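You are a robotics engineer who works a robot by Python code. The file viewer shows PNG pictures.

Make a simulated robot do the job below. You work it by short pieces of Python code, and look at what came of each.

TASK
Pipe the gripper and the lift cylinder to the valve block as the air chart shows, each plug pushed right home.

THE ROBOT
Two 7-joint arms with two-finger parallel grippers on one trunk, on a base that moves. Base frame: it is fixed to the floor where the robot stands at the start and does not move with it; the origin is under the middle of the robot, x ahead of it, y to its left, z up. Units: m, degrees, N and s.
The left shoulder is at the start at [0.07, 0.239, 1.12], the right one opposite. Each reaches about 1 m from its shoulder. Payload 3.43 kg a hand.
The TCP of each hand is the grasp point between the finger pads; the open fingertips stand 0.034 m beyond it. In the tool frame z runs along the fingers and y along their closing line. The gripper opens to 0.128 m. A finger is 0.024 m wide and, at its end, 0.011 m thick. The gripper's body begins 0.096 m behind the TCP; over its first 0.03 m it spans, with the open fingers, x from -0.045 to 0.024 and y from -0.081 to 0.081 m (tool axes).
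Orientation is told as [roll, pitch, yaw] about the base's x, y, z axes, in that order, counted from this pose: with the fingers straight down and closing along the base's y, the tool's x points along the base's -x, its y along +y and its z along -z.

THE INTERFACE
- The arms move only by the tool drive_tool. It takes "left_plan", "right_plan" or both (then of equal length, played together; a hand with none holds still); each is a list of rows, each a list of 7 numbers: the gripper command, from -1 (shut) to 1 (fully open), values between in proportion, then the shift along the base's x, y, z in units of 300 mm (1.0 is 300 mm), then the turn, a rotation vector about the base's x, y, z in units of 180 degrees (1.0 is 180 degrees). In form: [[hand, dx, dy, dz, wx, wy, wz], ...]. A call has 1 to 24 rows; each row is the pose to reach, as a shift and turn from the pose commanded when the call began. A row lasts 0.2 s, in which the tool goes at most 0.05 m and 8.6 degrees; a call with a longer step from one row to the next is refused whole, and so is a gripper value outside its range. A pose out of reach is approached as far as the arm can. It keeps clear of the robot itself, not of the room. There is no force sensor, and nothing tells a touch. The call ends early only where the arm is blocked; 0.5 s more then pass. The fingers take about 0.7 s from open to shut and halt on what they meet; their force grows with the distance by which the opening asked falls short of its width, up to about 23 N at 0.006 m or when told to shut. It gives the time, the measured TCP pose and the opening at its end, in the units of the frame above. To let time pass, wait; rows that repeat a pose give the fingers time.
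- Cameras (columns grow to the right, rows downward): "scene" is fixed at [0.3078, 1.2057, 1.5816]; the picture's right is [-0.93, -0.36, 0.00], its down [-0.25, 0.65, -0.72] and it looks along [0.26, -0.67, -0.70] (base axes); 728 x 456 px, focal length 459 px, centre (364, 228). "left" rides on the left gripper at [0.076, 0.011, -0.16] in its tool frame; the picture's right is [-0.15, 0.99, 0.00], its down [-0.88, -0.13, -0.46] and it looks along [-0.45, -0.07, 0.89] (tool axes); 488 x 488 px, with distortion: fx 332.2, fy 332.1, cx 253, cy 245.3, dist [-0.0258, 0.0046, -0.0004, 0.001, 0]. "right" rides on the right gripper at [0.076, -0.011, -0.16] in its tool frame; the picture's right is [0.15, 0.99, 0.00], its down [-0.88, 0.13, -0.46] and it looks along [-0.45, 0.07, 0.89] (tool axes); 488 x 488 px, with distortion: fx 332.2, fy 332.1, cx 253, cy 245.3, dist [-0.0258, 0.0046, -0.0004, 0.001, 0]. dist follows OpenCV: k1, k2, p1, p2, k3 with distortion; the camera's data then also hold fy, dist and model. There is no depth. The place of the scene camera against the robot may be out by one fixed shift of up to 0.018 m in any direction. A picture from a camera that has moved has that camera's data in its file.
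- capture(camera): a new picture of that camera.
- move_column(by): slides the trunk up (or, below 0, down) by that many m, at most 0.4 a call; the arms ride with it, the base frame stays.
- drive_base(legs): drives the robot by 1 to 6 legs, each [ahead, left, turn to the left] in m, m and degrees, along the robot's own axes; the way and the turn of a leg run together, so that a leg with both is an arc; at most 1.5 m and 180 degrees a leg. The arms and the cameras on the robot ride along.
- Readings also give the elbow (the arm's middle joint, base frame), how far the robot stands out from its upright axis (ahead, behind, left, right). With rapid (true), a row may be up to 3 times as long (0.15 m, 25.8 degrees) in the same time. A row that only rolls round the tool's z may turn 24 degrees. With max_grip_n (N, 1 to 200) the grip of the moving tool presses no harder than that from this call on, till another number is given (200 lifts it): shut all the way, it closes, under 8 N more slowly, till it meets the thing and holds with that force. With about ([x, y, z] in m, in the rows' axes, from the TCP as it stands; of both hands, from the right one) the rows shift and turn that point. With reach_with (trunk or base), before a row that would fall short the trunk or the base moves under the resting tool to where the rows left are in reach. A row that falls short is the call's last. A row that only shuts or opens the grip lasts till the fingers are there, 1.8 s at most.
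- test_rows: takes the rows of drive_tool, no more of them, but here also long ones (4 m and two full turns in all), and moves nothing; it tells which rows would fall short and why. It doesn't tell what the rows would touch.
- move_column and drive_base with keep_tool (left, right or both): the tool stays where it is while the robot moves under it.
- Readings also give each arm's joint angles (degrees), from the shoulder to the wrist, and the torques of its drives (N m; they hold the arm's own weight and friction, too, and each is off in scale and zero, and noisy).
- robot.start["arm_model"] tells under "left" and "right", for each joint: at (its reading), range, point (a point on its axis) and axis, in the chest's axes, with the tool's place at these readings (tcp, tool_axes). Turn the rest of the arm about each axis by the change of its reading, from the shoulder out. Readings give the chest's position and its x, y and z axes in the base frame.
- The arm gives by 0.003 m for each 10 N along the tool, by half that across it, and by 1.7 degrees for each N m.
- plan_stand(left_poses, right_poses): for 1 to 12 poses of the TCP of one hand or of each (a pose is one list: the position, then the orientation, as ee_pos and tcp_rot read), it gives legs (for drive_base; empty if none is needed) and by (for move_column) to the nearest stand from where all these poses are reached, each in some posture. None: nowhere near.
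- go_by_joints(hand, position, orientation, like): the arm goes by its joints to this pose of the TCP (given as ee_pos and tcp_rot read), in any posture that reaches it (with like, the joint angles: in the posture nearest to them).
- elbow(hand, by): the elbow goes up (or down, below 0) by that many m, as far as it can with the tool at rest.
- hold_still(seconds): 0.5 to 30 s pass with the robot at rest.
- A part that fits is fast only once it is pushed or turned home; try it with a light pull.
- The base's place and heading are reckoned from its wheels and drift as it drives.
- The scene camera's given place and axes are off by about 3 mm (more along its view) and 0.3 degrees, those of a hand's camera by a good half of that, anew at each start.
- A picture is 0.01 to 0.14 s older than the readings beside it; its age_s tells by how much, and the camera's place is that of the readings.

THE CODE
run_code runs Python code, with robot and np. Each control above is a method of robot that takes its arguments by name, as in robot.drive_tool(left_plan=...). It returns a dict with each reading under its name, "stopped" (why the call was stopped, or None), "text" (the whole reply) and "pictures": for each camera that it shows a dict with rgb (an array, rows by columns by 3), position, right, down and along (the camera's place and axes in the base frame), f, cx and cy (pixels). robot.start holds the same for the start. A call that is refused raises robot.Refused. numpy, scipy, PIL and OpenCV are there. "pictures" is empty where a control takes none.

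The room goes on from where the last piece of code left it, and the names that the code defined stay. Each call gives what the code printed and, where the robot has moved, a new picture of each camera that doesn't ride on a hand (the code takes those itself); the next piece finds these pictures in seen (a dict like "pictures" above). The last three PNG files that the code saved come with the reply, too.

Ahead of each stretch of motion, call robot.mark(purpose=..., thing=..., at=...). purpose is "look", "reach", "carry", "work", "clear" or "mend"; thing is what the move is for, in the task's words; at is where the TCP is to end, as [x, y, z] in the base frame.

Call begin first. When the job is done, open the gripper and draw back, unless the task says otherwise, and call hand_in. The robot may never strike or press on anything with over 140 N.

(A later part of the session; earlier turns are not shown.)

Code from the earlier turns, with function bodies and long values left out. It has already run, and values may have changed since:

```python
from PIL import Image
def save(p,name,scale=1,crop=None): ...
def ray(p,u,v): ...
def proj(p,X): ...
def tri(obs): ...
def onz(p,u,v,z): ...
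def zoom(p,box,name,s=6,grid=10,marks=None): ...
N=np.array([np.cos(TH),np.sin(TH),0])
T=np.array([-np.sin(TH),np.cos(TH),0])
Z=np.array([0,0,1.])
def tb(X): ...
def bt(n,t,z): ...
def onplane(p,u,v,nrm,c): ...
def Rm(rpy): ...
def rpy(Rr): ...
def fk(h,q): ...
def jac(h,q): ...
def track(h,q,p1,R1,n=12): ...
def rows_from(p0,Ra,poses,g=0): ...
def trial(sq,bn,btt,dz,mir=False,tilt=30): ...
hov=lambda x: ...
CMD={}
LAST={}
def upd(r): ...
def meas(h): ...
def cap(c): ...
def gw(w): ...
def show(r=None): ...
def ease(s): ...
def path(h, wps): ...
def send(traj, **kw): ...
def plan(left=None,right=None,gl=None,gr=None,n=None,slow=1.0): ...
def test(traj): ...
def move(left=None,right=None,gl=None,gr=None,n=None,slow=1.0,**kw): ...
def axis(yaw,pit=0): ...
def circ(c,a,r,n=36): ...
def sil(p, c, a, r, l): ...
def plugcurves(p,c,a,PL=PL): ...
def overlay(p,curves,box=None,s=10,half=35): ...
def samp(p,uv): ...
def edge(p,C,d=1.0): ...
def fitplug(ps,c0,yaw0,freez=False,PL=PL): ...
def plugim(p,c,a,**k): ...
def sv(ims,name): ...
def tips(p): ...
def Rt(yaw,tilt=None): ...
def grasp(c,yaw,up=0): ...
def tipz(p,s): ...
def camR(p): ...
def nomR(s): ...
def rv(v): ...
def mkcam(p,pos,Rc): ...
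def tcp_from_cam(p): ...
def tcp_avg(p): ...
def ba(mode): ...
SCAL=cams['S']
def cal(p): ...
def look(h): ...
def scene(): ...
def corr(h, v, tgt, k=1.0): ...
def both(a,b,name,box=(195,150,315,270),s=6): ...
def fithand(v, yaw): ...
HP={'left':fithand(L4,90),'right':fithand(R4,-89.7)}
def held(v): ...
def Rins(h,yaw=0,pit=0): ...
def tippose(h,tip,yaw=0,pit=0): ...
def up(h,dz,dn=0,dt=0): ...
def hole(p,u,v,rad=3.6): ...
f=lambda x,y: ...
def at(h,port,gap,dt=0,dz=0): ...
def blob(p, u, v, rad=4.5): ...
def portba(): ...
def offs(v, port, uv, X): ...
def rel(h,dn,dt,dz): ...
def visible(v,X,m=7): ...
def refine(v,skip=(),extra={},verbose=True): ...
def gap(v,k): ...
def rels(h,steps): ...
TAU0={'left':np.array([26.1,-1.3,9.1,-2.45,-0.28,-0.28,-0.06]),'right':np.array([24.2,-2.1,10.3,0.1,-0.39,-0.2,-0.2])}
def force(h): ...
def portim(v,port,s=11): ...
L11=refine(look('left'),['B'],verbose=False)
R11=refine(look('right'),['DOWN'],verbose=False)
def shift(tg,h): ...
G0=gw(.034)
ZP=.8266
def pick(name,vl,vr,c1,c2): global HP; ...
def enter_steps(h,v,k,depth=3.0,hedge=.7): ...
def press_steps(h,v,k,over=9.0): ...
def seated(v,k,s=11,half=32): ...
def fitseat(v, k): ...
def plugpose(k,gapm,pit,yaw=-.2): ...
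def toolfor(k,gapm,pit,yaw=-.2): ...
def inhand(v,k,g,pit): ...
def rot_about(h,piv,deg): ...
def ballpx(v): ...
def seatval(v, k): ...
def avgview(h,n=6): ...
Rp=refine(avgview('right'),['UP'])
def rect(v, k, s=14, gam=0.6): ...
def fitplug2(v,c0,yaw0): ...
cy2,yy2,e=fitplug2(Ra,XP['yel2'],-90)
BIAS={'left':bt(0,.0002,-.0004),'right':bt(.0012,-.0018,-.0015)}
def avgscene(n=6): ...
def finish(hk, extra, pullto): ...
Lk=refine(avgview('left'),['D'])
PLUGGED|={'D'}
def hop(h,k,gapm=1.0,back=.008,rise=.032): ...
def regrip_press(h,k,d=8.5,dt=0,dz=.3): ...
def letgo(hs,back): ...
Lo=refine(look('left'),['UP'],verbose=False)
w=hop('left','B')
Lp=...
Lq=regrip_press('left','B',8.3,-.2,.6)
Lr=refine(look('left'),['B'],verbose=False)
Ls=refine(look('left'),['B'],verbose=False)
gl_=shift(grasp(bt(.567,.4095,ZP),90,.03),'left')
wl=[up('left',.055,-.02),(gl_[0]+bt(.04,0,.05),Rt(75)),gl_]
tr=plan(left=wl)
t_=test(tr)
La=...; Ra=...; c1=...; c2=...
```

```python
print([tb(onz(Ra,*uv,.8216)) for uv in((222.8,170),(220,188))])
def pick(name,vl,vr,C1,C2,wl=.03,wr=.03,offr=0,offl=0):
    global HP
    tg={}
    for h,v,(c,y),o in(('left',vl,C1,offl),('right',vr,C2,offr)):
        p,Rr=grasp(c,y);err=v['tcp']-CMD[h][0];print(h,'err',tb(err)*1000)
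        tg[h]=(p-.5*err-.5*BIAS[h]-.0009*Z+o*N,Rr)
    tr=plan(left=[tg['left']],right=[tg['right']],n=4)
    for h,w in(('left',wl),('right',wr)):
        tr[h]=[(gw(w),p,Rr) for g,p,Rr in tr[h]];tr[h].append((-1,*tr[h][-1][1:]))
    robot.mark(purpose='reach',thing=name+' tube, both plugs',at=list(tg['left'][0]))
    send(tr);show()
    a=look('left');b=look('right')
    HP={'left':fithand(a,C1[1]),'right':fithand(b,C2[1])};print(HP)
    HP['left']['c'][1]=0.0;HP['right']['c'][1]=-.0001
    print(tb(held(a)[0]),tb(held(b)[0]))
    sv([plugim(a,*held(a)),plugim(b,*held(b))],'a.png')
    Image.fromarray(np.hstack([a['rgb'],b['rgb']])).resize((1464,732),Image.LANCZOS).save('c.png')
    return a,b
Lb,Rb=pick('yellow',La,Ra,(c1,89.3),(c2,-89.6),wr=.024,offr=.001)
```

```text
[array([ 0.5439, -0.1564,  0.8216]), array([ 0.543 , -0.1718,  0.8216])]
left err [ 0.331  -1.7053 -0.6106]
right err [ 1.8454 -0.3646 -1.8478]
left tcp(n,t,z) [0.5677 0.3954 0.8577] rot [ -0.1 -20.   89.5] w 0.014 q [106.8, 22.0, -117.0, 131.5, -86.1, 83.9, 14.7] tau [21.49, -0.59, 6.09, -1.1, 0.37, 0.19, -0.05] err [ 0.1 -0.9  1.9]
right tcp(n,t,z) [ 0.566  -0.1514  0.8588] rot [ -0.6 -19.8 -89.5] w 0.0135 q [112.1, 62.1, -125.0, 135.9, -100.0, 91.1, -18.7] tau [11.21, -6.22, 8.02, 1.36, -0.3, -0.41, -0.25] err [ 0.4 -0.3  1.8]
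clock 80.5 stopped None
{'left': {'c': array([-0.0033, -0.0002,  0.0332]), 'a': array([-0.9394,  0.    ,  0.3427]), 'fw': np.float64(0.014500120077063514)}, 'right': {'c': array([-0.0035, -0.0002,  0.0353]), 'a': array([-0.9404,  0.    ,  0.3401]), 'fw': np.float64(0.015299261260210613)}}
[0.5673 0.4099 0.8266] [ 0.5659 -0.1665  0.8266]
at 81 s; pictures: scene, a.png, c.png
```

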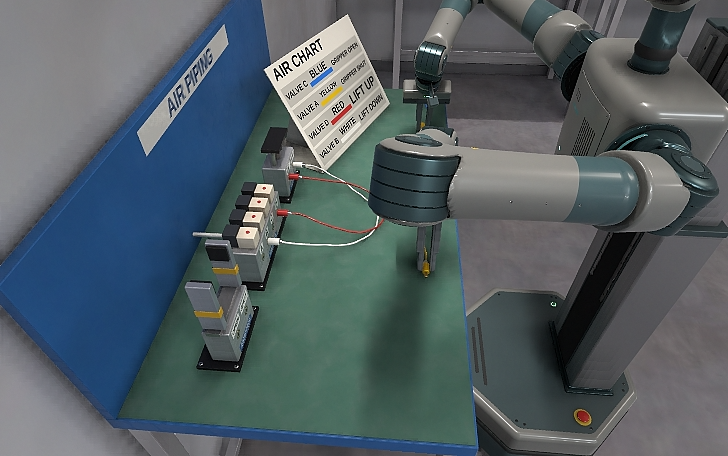

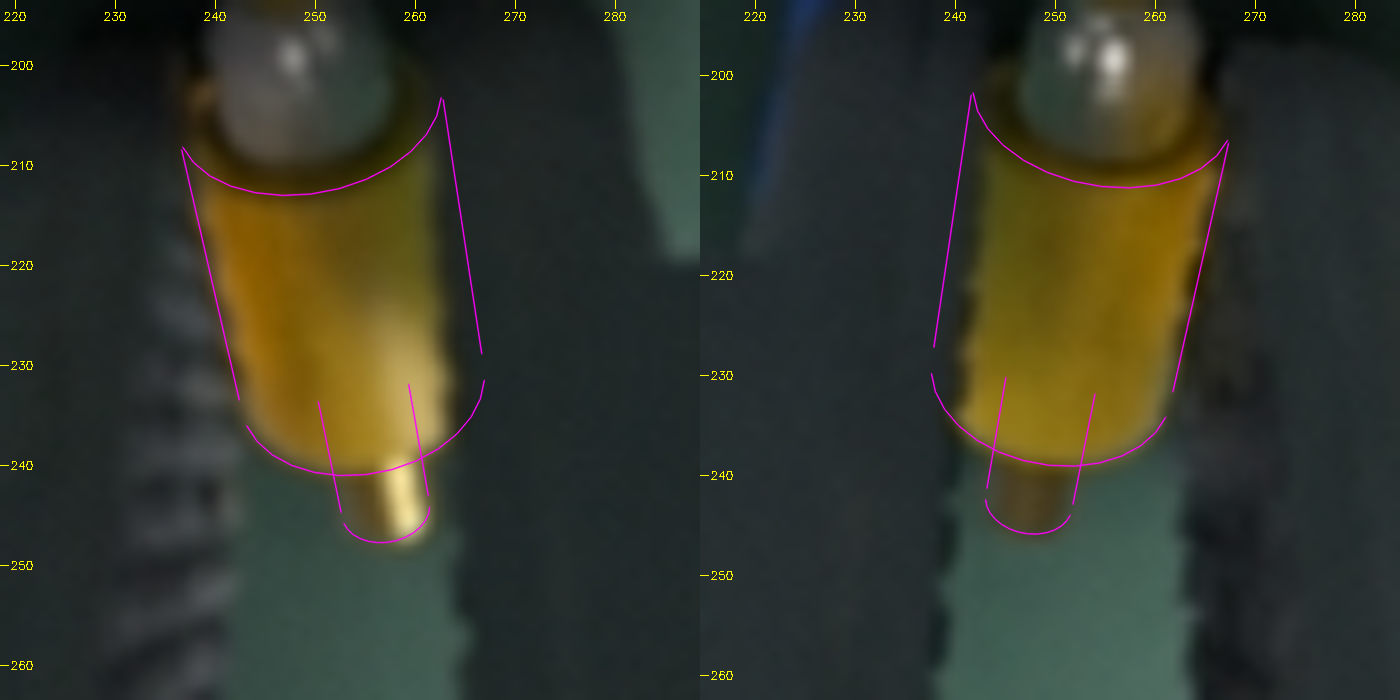

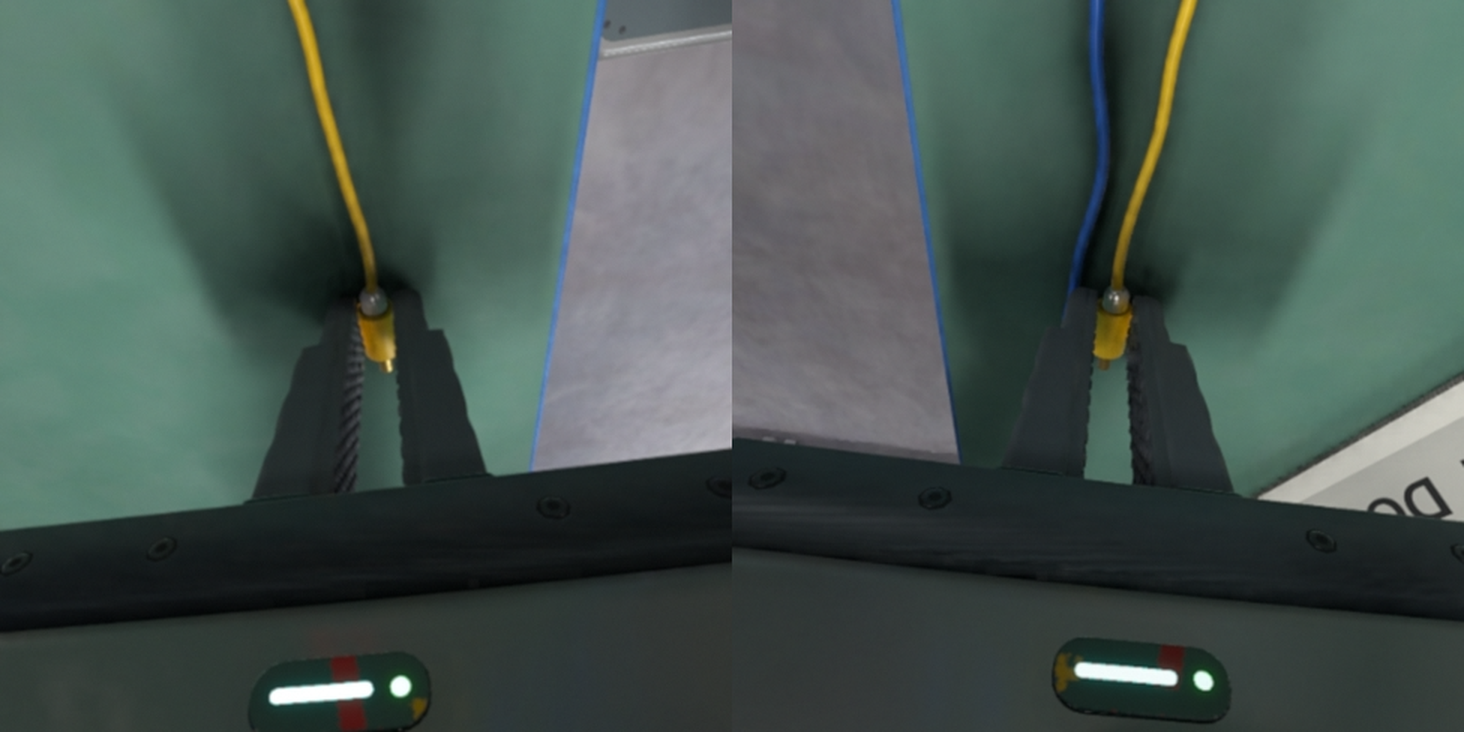

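```python
wl=[up('left',.07,.005,0),tippose('left',bt(.66,.59,.955),50),tippose('left',bt(.82,.648,.915))]
wr=[up('right',.07,.005,.02),tippose('right',bt(.67,.19,.955),-40),at('right','A',.07,-.015,.04),at('right','A',.018,0,.003),at('right','A',.0045)]
tr=plan(left=wl,right=wr,slow=1.05);t_=test(tr);print(t_,len(tr['left']))
print([np.round(tb(a[1]-b[1])[:2],2).tolist() for a,b in zip(tr['left'],tr['right'])])
def wrist(x): return x[1]-.236*x[2][:,2]
def camp(x): return x[1]+x[2]@np.array([.09,0,-.17])
print([round(float(np.linalg.norm(wrist(a)-wrist(b))),2) for a,b in zip(tr['left'],tr['right'])])
print([round(float(np.linalg.norm(camp(a)-camp(b))),2) for a,b in zip(tr['left'],tr['right'])])
if 'every row' in t_ and len(tr['left'])<=24:
    robot.mark(purpose='carry',thing='yellow tube, plug to valve A',at=list(wr[-1][0]))
    send(tr);show()
    Rc=refine(look('right'),['A']);Lc=refine(look('left'));print(gap(Rc,'A'))
    sv([portim(Rc,'A'),portim(Lc,'SHUT')],'a.png')
    Image.fromarray(np.hstack([Lc['rgb'],Rc['rgb']])).resize((1464,732),Image.LANCZOS).save('c.png')
```

```text
every row is in reach 23
[[0.0, 0.54], [0.0, 0.54], [0.0, 0.53], [-0.0, 0.51], [-0.0, 0.49], [-0.0, 0.48], [-0.0, 0.46], [0.0, 0.45], [0.0, 0.43], [0.0, 0.41], [0.0, 0.39], [0.01, 0.37], [0.0, 0.34], [-0.01, 0.31], [-0.01, 0.29], [-0.02, 0.27], [-0.03, 0.25], [-0.04, 0.23], [-0.04, 0.21], [-0.05, 0.2], [-0.06, 0.2], [-0.07, 0.2], [-0.08, 0.2]]
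[0.38, 0.38, 0.37, 0.35, 0.33, 0.32, 0.31, 0.3, 0.28, 0.27, 0.27, 0.25, 0.24, 0.23, 0.22, 0.21, 0.2, 0.2, 0.19, 0.2, 0.2, 0.21, 0.22]
[0.26, 0.25, 0.25, 0.22, 0.21, 0.2, 0.19, 0.18, 0.17, 0.17, 0.17, 0.17, 0.16, 0.16, 0.16, 0.16, 0.17, 0.17, 0.18, 0.19, 0.2, 0.21, 0.22]
left tcp(n,t,z) [0.7825 0.6472 0.9449] rot [ -0.1 -20.1   0.3] w 0.014 q [113.7, 63.5, -113.5, 109.2, -95.8, 70.4, -132.8] tau [19.23, -6.78, 9.63, -1.52, -0.21, -0.23, -0.03] err [ 1.  -0.8 -0.2]
right tcp(n,t,z) [0.8641 0.4436 0.9052] rot [ -0.3 -19.5  -0.1] w 0.0135 q [98.1, -15.4, -103.7, 54.3, -93.1, 75.1, -109.0] tau [24.43, 1.28, 9.0, 0.0, -0.52, -0.22, -0.24] err [ 0.6 -1.8 -2.5]
clock 86.4 stopped None
right refine [ 0.22 -0.09  0.3 ] [ 0.02  0.   -0.08] {'C': [0.1, -0.1], 'SHUT': [-0.0, 0.1], 'bgR': [0.1, -0.4], 'bvR': [-2.0, 1.2]}
left refine [ 0.45  0.41 -0.42] [-0.02  0.01  0.07] {'A': [0.2, 0.0], 'OPEN': [0.0, -0.0], 'bgR': [-1.6, -0.1], 'bvL': [-1.0, 0.0]}
[4.6783 0.6617 1.4802]
at 86 s; pictures: scene, a.png, c.png
```

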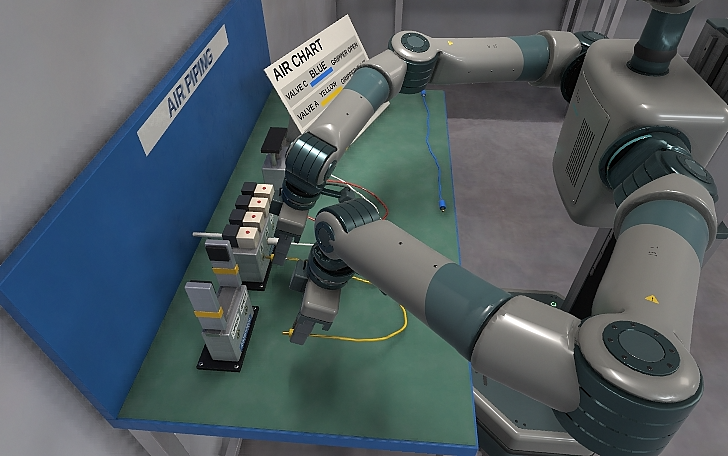

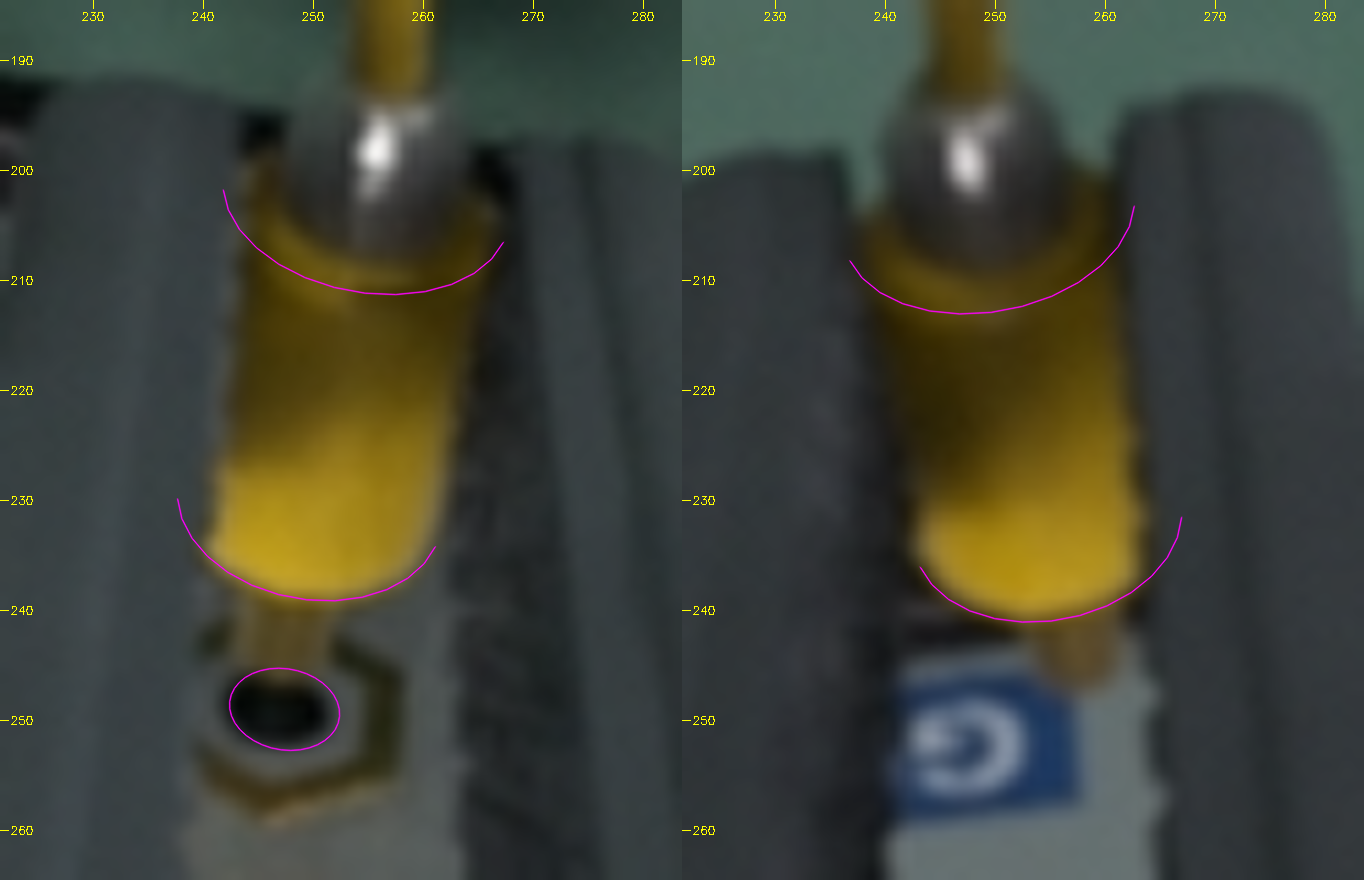

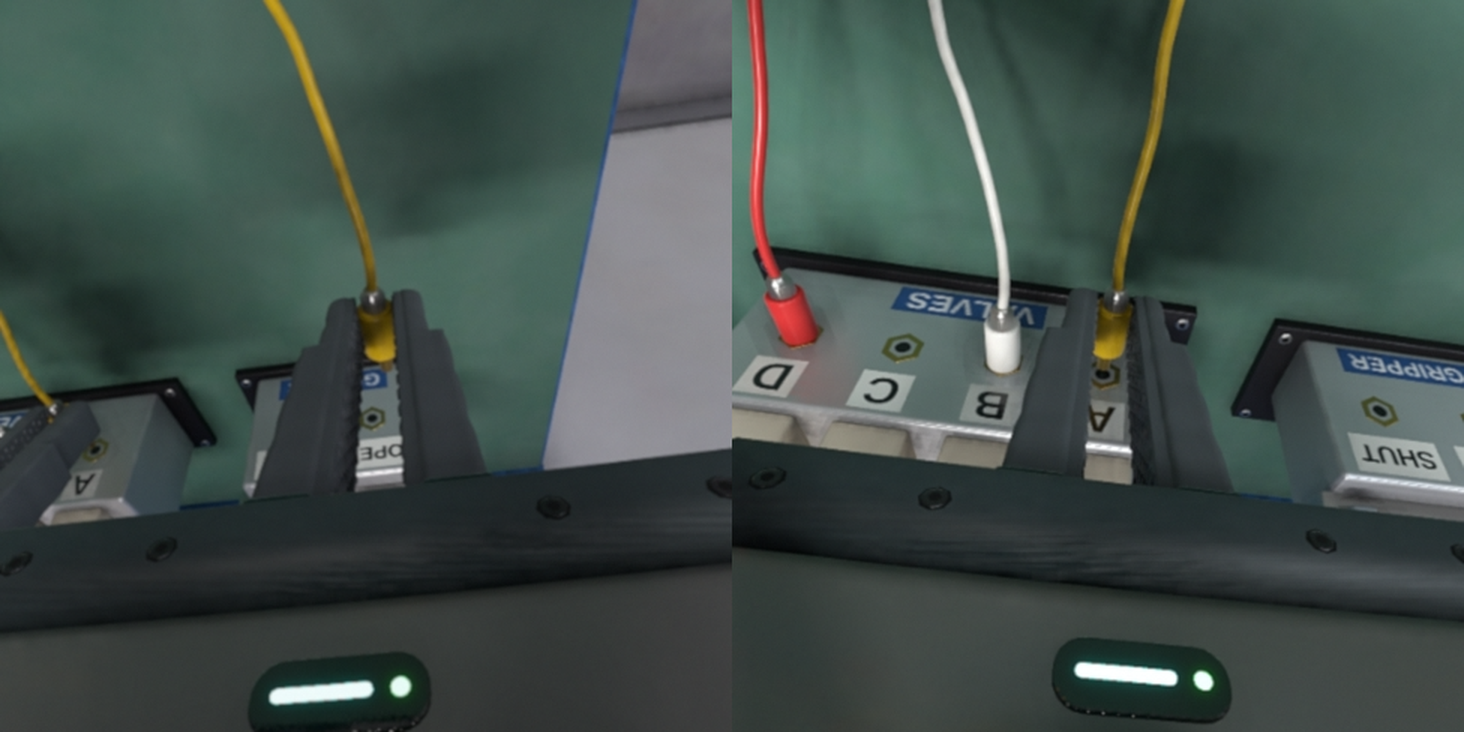

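```python
TAU0['right']=np.array(LAST['right_joint torques'])
robot.mark(purpose='work',thing='yellow tube plug into valve A',at=list(rel('right',17,0,0)[0]))
s=[(a,b-.25,c-.5) for a,b,c in enter_steps('right',Rc,'A',4.5)]
send({'right':rels('right',s)});show()
print(force('right'))
Rd=refine(look('right'),['A']);print(gap(Rd,'A'),tb(Rd['tcp']-CMD['right'][0])*1000)
sv([portim(Rd,'A')],'a.png')
```

```text
right gap [4.68 0.66 1.48] err [ 1.23 -2.09 -2.73] cmd [8.64 0.25 0.41]
left tcp(n,t,z) [0.7821 0.6475 0.9451] rot [ -0.1 -20.1   0.3] w 0.014 q [113.7, 63.5, -113.5, 109.2, -95.8, 70.4, -132.8] tau [18.35, -7.29, 9.41, -2.18, -0.15, -0.31, -0.08] err [ 0.6 -0.5  0. ]
right tcp(n,t,z) [0.872  0.4439 0.9053] rot [ -0.2 -19.1  -0.1] w 0.0135 q [97.7, -16.1, -103.4, 51.4, -92.6, 75.1, -111.3] tau [26.12, 2.14, 8.03, -0.39, -1.04, -0.07, -0.24] err [-0.1 -1.5 -2.3]
clock 87.6 stopped None
[ 1.2 -1.2  1.2]
right refine [ 0.19 -0.87  0.37] [ 0.05  0.02 -0.09] {'C': [-0.0, -0.0], 'SHUT': [-0.0, 0.1], 'bgR': [0.1, -0.4], 'bvL': [0.4, -0.2]}
[-2.5876  0.3377  0.867 ] [ 0.0581 -1.8966 -1.782 ]
at 88 s; pictures: scene, a.png
```

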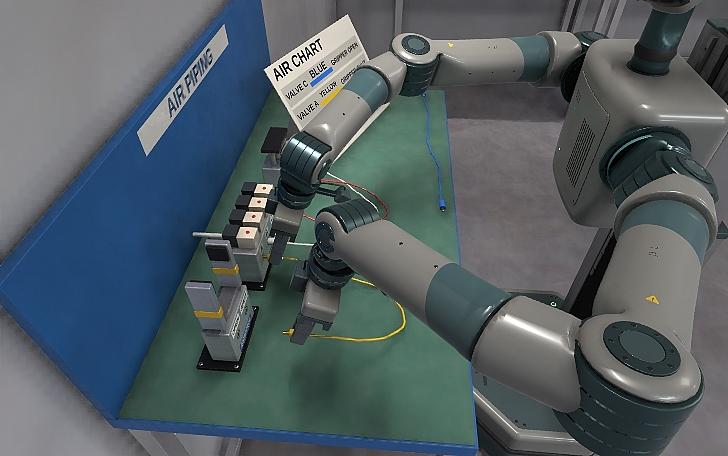

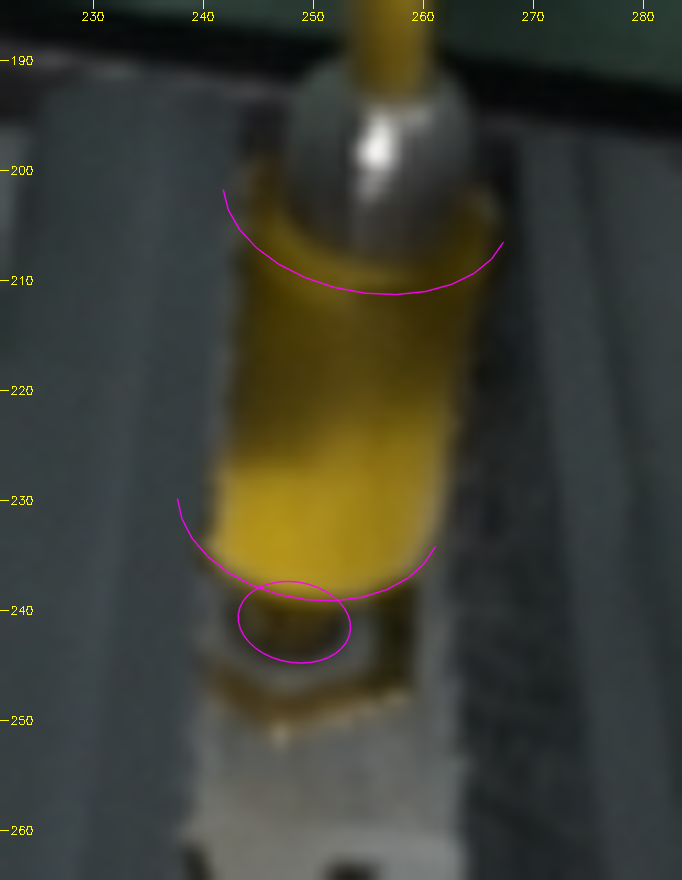

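```python
send({'right':rels('right',press_steps('right',Rd,'A',9.0))});show()
print(force('right'))
Re=refine(look('right'),['A']);print(gap(Re,'A'),seatval(Re,'A'),ballpx(Re),ballpx(Rd),tb(Re['tcp']-CMD['right'][0])*1000)
sv([rect(R11,'DOWN',12),rect(Re,'A',12)],'a.png')
```

```text
right press 17.5
left tcp(n,t,z) [0.78   0.6474 0.946 ] rot [ -0.1 -20.2   0.3] w 0.014 q [113.6, 63.5, -113.5, 109.0, -95.7, 70.3, -132.9] tau [17.96, -7.36, 9.33, -2.11, -0.2, -0.38, -0.09] err [-1.5 -0.6  0.9]
right tcp(n,t,z) [0.882  0.4448 0.9063] rot [ -0.7 -18.1   0. ] w 0.0135 q [96.7, -18.2, -103.0, 44.6, -91.5, 76.0, -116.2] tau [29.28, 4.71, 6.39, -2.99, -3.67, -2.25, -0.34] err [-7.6 -0.6 -1.3]
clock 88.9 stopped None
[14.1  1.9  0.7]
right refine [0.16 0.   0.37] [ 0.03  0.01 -0.14] {'C': [0.1, -0.2], 'SHUT': [-0.1, 0.2], 'bgR': [0.3, -0.4], 'bvL': [0.8, -0.4], 'bvR': [-2.6, 2.0]}
[-12.4228   0.2962   1.1212] 12.48 [255.9018 197.7415] [255.9936 197.87  ] [-7.0125 -1.4805 -1.3791]
at 89 s; pictures: scene, a.png
```

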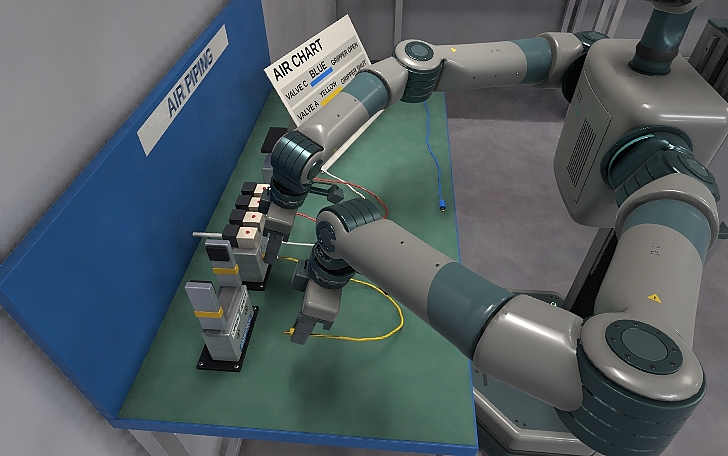

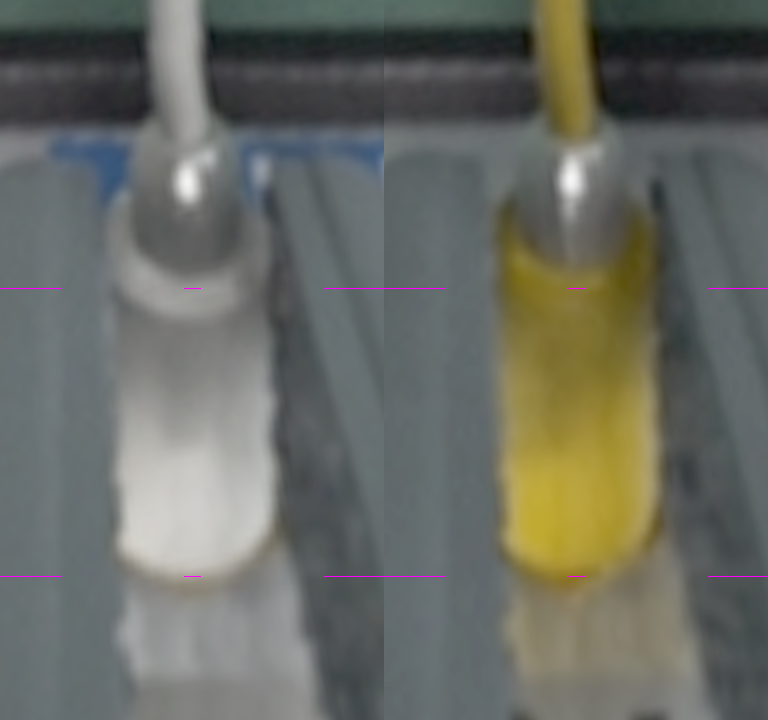

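```python
V=finish({'right':'A'},{'right':1.3},{'right':4.6});print(ballpx(V['right'][0]),ballpx(V['right'][1]))
```

```text
right A press [16.3  2.8  0.9] gap [-12.69   0.3    1.4 ] seat 12.67 [-7.9 -1.5 -1.9]
right A pull [-2.1 -0.4  3. ] gap [-12.9    0.42   1.2 ] seat 13.62 [ 4.  -1.7 -2.6]
[255.8995 197.2837] [255.9372 197.1549]
at 90 s; pictures: scene, a.png
```

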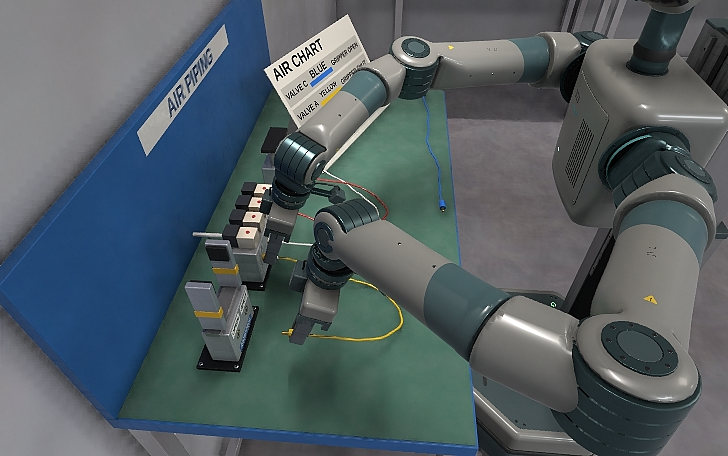

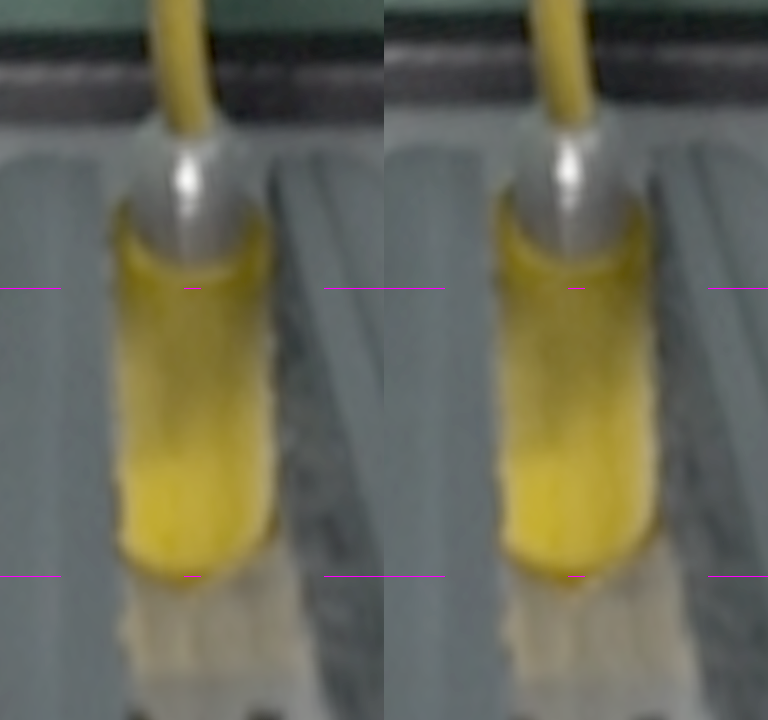

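```python
send({'right':rels('right',[(-1.0,0,0)])})
v=refine(look('right'),['A'],verbose=False);g=gap(v,'A');print(force('right'),g,seatval(v,'A'))
if g[0]<-12.45:
    robot.mark(purpose='clear',thing='yellow plug in valve A',at=list(up('right',.06,-.03)[0]))
    send({'right':[(G0,*rel('right',2,0,0))]})
    w=refine(look('right'),['A'],verbose=False);print(seatval(w,'A'))
    sv([rect(v,'A',12),rect(w,'A',12),rect(w,'D',12)],'a.png')
```

```text
[-4.9 -1.5  3.3] [-12.9191   0.525    0.9902] 13.53
13.54
at 92 s; pictures: scene, a.png
```

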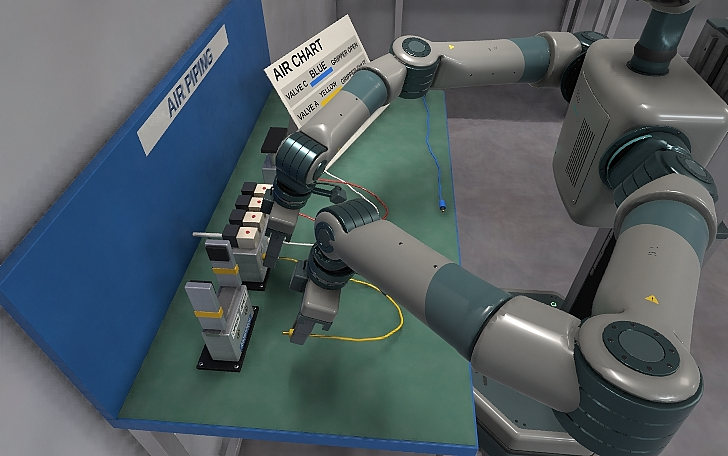

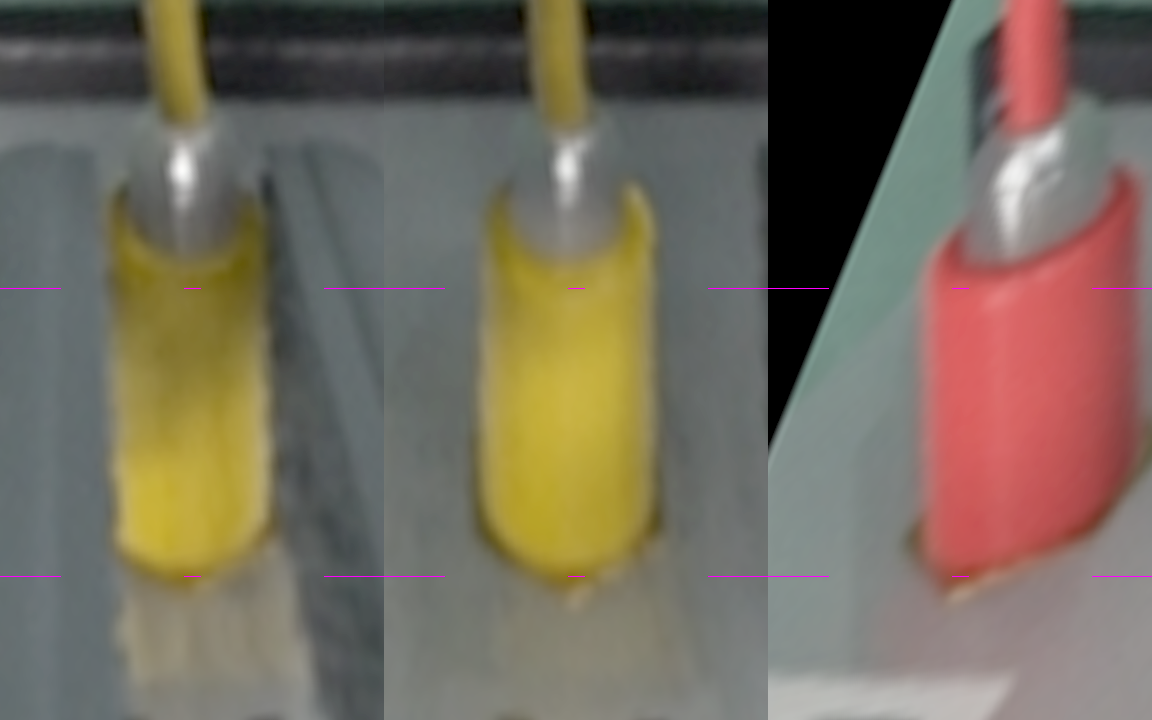

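```python
PLUGGED|={'A'}
# front outline of the left hand, from the scene picture taken after the base move (tool upright) and the one at D
tcp1=np.array([0.3681,0.8546,1.1296]);R1_=Rm([0,0.1,15.8])
for uv in((397,241),(398,200),(409,172),(405,135),(416,268),(417,240)):
    for dy in(.0,.025):
        X=onplane(SCAL,*uv,R1_[:,1],(tcp1+R1_[:,1]*dy)@R1_[:,1]);x=R1_.T@(X-tcp1)
        print(uv,np.round(x,3),'at home:',np.round(tb(bt(.885,.578,.903)+Rt(0,18.3)@x),3))
for nm,uv,t in [('jaw top front',(209.5,288.5),.653),('jaw2 top front',(228.5,243),.565)]:
    print(nm,tb(onplane(SCAL,*uv,T,t)),tb(onplane(SCAL,*uv,N,.917)))
cb2=onz(SCAL,423.3,93.3,ZP);print(tb(cb2))
sc=avgscene();zoom(sc,(170,150,350,380),'a.png',5)
```

```text
(397, 241) [-0.042 -0.    -0.089] at home: [0.897 0.578 1.001]
(397, 241) [-0.042  0.025 -0.115] at home: [0.889 0.603 1.025]
(398, 200) [-0.044  0.    -0.149] at home: [0.88  0.578 1.058]
(398, 200) [-0.044  0.025 -0.17 ] at home: [0.873 0.603 1.078]
(409, 172) [-0.035  0.    -0.184] at home: [0.86  0.578 1.089]
(409, 172) [-0.035  0.025 -0.203] at home: [0.855 0.603 1.107]
(405, 135) [-0.04  -0.    -0.225] at home: [0.853 0.578 1.129]
(405, 135) [-0.041  0.025 -0.241] at home: [0.848 0.603 1.145]
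(416, 268) [-0.018  0.    -0.046] at home: [0.888 0.578 0.953]
(416, 268) [-0.02   0.025 -0.075] at home: [0.881 0.603 0.98 ]
(417, 240) [-0.02   0.    -0.093] at home: [0.875 0.578 0.997]
(417, 240) [-0.022  0.025 -0.118] at home: [0.869 0.603 1.022]
jaw top front [0.9148 0.653  1.032 ] [0.917  0.6496 1.0275]
jaw2 top front [0.9092 0.565  1.0409] [0.917  0.5503 1.0252]
[ 0.5588 -0.3722  0.8266]
at 92 s; pictures: a.png
```

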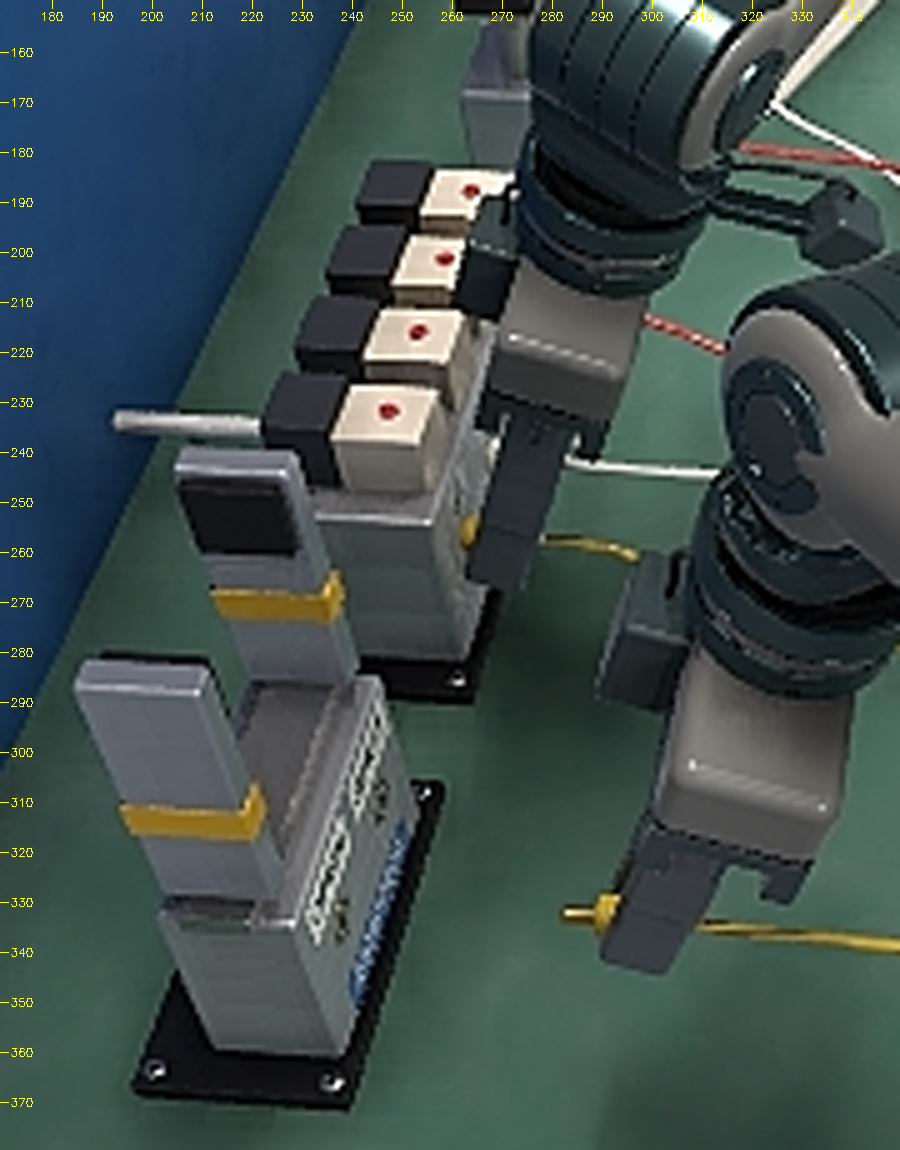

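```python
gr_=shift(grasp(bt(.56,-.37,ZP),-90,.035),'right')
wr=[up('right',.06,-.03),(bt(.70,.0,.975),Rt(-42)),(gr_[0]+bt(.01,.05,.05),Rt(-80)),gr_]
wl=[at('left','SHUT',.085,.07,.04),at('left','SHUT',.045,.018,.02),at('left','SHUT',.018,0,.003),at('left','SHUT',.0045)]
tr=plan(left=wl,right=wr)
# the left hand sets off once the right is on its way
fl,_=path('left',wl);n=len(tr['right']);tr['left']=[(-1,*fl(ease(max(0,(k-3)/(n-3))))) for k in range(1,n+1)]
t_=test(tr);print(t_,n)
print([np.round(tb(a[1]-b[1])[:2],2).tolist() for a,b in zip(tr['left'],tr['right'])][:10])
if 'every row' in t_:
    robot.mark(purpose='carry',thing='yellow tube, plug to gripper SHUT',at=list(wl[-1][0]))
    send(tr);show()
    Lh=refine(look('left'),['SHUT']);print(gap(Lh,'SHUT'));Ra=look('right')
    sv([portim(Lh,'SHUT')],'a.png')
    Image.fromarray(np.hstack([Lh['rgb'],Ra['rgb']])).resize((1464,732),Image.LANCZOS).save('c.png')
```

```text
every row is in reach 26
[[-0.09, 0.2], [-0.08, 0.2], [-0.07, 0.2], [-0.06, 0.23], [-0.04, 0.26], [-0.03, 0.29], [-0.01, 0.32], [0.0, 0.36], [0.02, 0.39], [0.04, 0.43]]
left tcp(n,t,z) [0.8657 0.5779 0.9036] rot [ -0.  -20.1   0.3] w 0.014 q [106.0, 48.8, -113.2, 95.4, -96.0, 64.2, -130.5] tau [23.97, -4.55, 9.74, -2.38, -0.12, -0.32, -0.09] err [-0.5  0.  -1. ]
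right tcp(n,t,z) [ 0.5581 -0.3575  0.8931] rot [ -0.4 -19.6 -90.2] w 0.0338 q [115.2, 89.2, -116.1, 120.7, -107.0, 99.4, -60.0] tau [7.15, -8.89, 10.86, 2.15, -0.47, 0.07, -0.2] err [-0.7 -3.2  0.4]
clock 98.7 stopped None
left refine [-0.12 -0.5   0.69] [-0.01 -0.01 -0.02] {'OPEN': [0.0, -0.0], 'bgL': [0.0, 0.5], 'bvL': [-0.9, 0.1]}
[ 4.6829  1.0461 -0.3937]
at 99 s; pictures: scene, a.png, c.png
```

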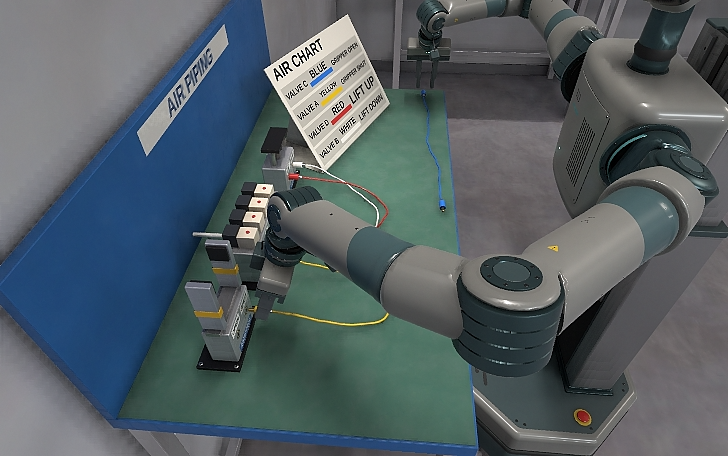

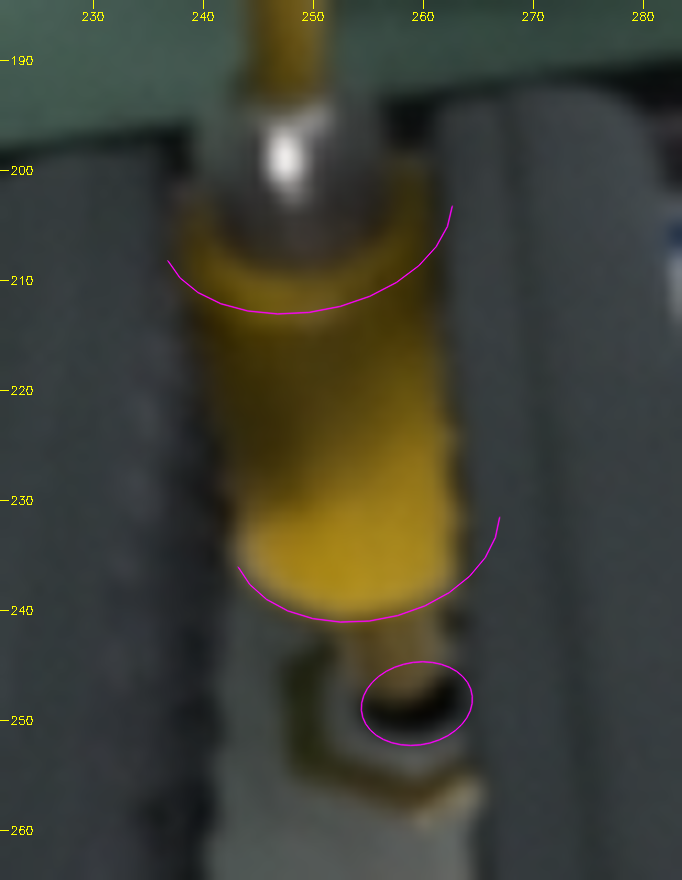

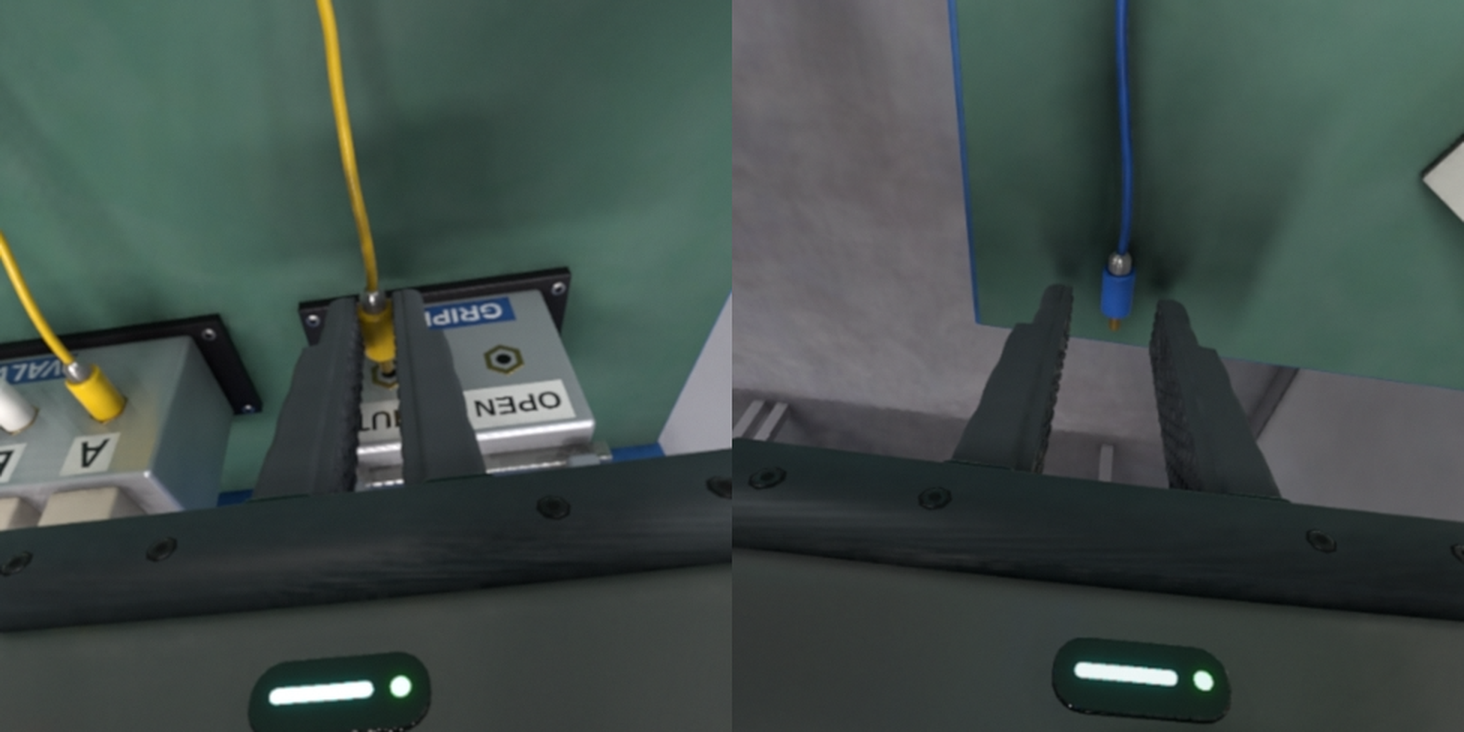

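```python
TAU0['left']=np.array(LAST['left_joint torques'])
robot.mark(purpose='work',thing='yellow tube plug into gripper SHUT',at=list(rel('left',17,0,0)[0]))
s=[(a,b-.2,c-.45) for a,b,c in enter_steps('left',Lh,'SHUT',4.0)]
send({'left':rels('left',s)});show()
print(force('left'))
Li=refine(look('left'),['SHUT']);print(gap(Li,'SHUT'),tb(Li['tcp']-CMD['left'][0])*1000)
sv([portim(Li,'SHUT')],'a.png')
```

```text
left gap [ 4.68  1.05 -0.39] err [-0.21 -0.99 -0.05] cmd [ 8.53  0.28 -0.08]
left tcp(n,t,z) [0.8726 0.5777 0.9043] rot [  0.1 -19.9   0.1] w 0.014 q [105.5, 47.9, -112.9, 93.6, -95.4, 64.2, -131.7] tau [24.64, -4.81, 10.12, -2.35, -0.59, -0.94, 0.03] err [-2.1 -0.2  0.2]
right tcp(n,t,z) [ 0.5579 -0.3574  0.893 ] rot [ -0.3 -19.7 -90.2] w 0.0338 q [115.2, 89.2, -116.1, 120.8, -107.0, 99.4, -60.0] tau [7.22, -9.51, 10.94, 1.33, -0.37, 0.1, -0.28] err [-0.9 -3.1  0.3]
clock 99.9 stopped None
[ 3.  -0.5 -0.4]
left refine [-0.24  0.19  0.82] [-0.02 -0.02 -0.  ] {'OPEN': [0.1, -0.0], 'bgL': [-0.2, 0.5], 'bgR': [-0.9, -0.0], 'bvL': [-0.3, 0.2]}
[-1.9906  0.5893 -0.3225] [-1.945  -0.6515  0.5724]
at 100 s; pictures: scene, a.png
```

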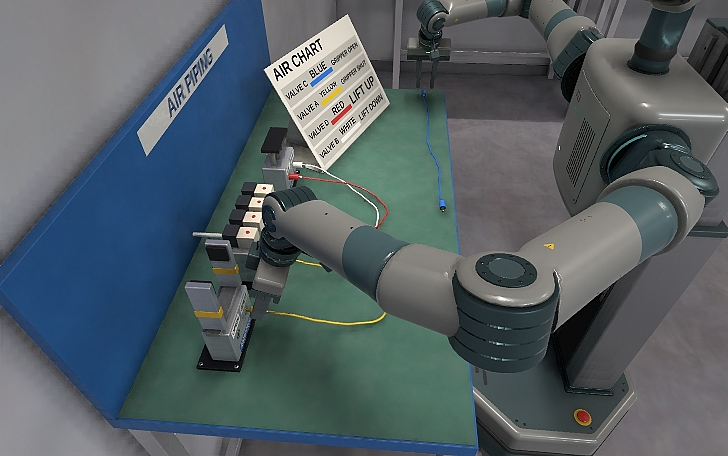

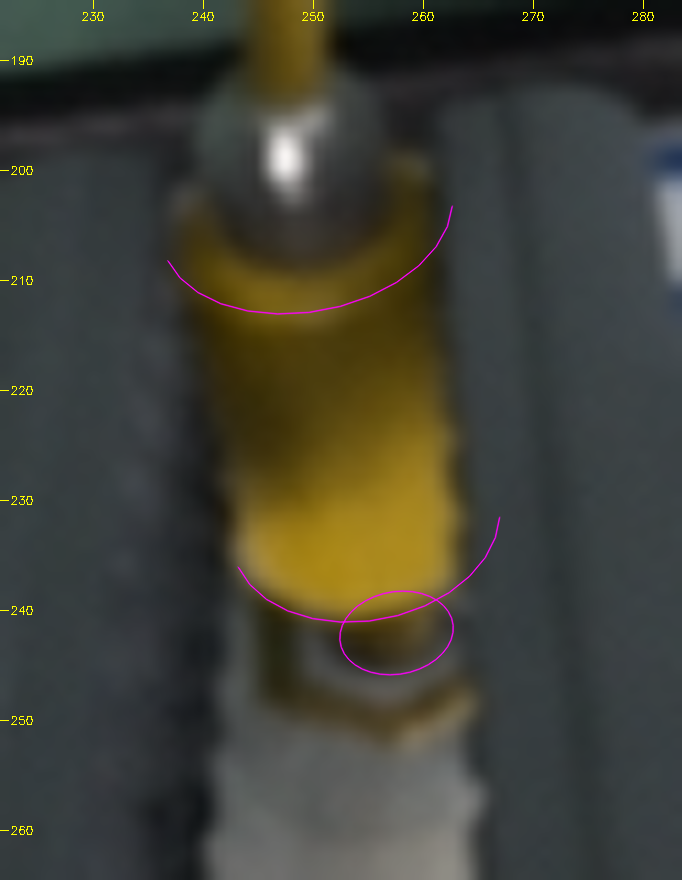

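```python
s=[(a,.2,-.4) for a,b,c in press_steps('left',Li,'SHUT',10.0)]
send({'left':rels('left',s)});show()
print(force('left'))
Lj=refine(look('left'),['SHUT']);print(gap(Lj,'SHUT'),seatval(Lj,'SHUT'),ballpx(Lj),ballpx(Li),tb(Lj['tcp']-CMD['left'][0])*1000)
sv([rect(L11,'B',12),rect(Lj,'SHUT',12),rect(Re,'A',12)],'a.png')
```

```text
left press 18.1
left tcp(n,t,z) [0.8839 0.5784 0.9046] rot [  0.1 -18.8   0.2] w 0.014 q [105.8, 45.9, -114.0, 89.5, -92.3, 64.1, -134.6] tau [28.5, -6.39, 12.82, -7.47, -3.22, -3.78, 0.02] err [-8.9  0.2  0.9]
right tcp(n,t,z) [ 0.5562 -0.3569  0.8936] rot [ -0.3 -19.9 -90.1] w 0.0338 q [115.3, 89.0, -116.0, 120.6, -106.9, 99.5, -60.1] tau [7.33, -9.88, 10.64, 1.38, -0.33, 0.06, -0.24] err [-2.6 -2.6  0.9]
clock 101.3 stopped None
[19.5  0.2 -0.8]
left refine [-0.81 -0.23  0.54] [-0.02 -0.   -0.03] {'OPEN': [0.1, -0.0], 'bgL': [-0.3, 0.6], 'bgR': [-1.0, -0.1], 'bvL': [-0.5, -0.0]}
[-11.8402   0.3666   0.1205] 13.85 [247.6832 198.0627] [247.5963 198.7172] [-9.586  -0.6582  1.2448]
at 101 s; pictures: scene, a.png
```

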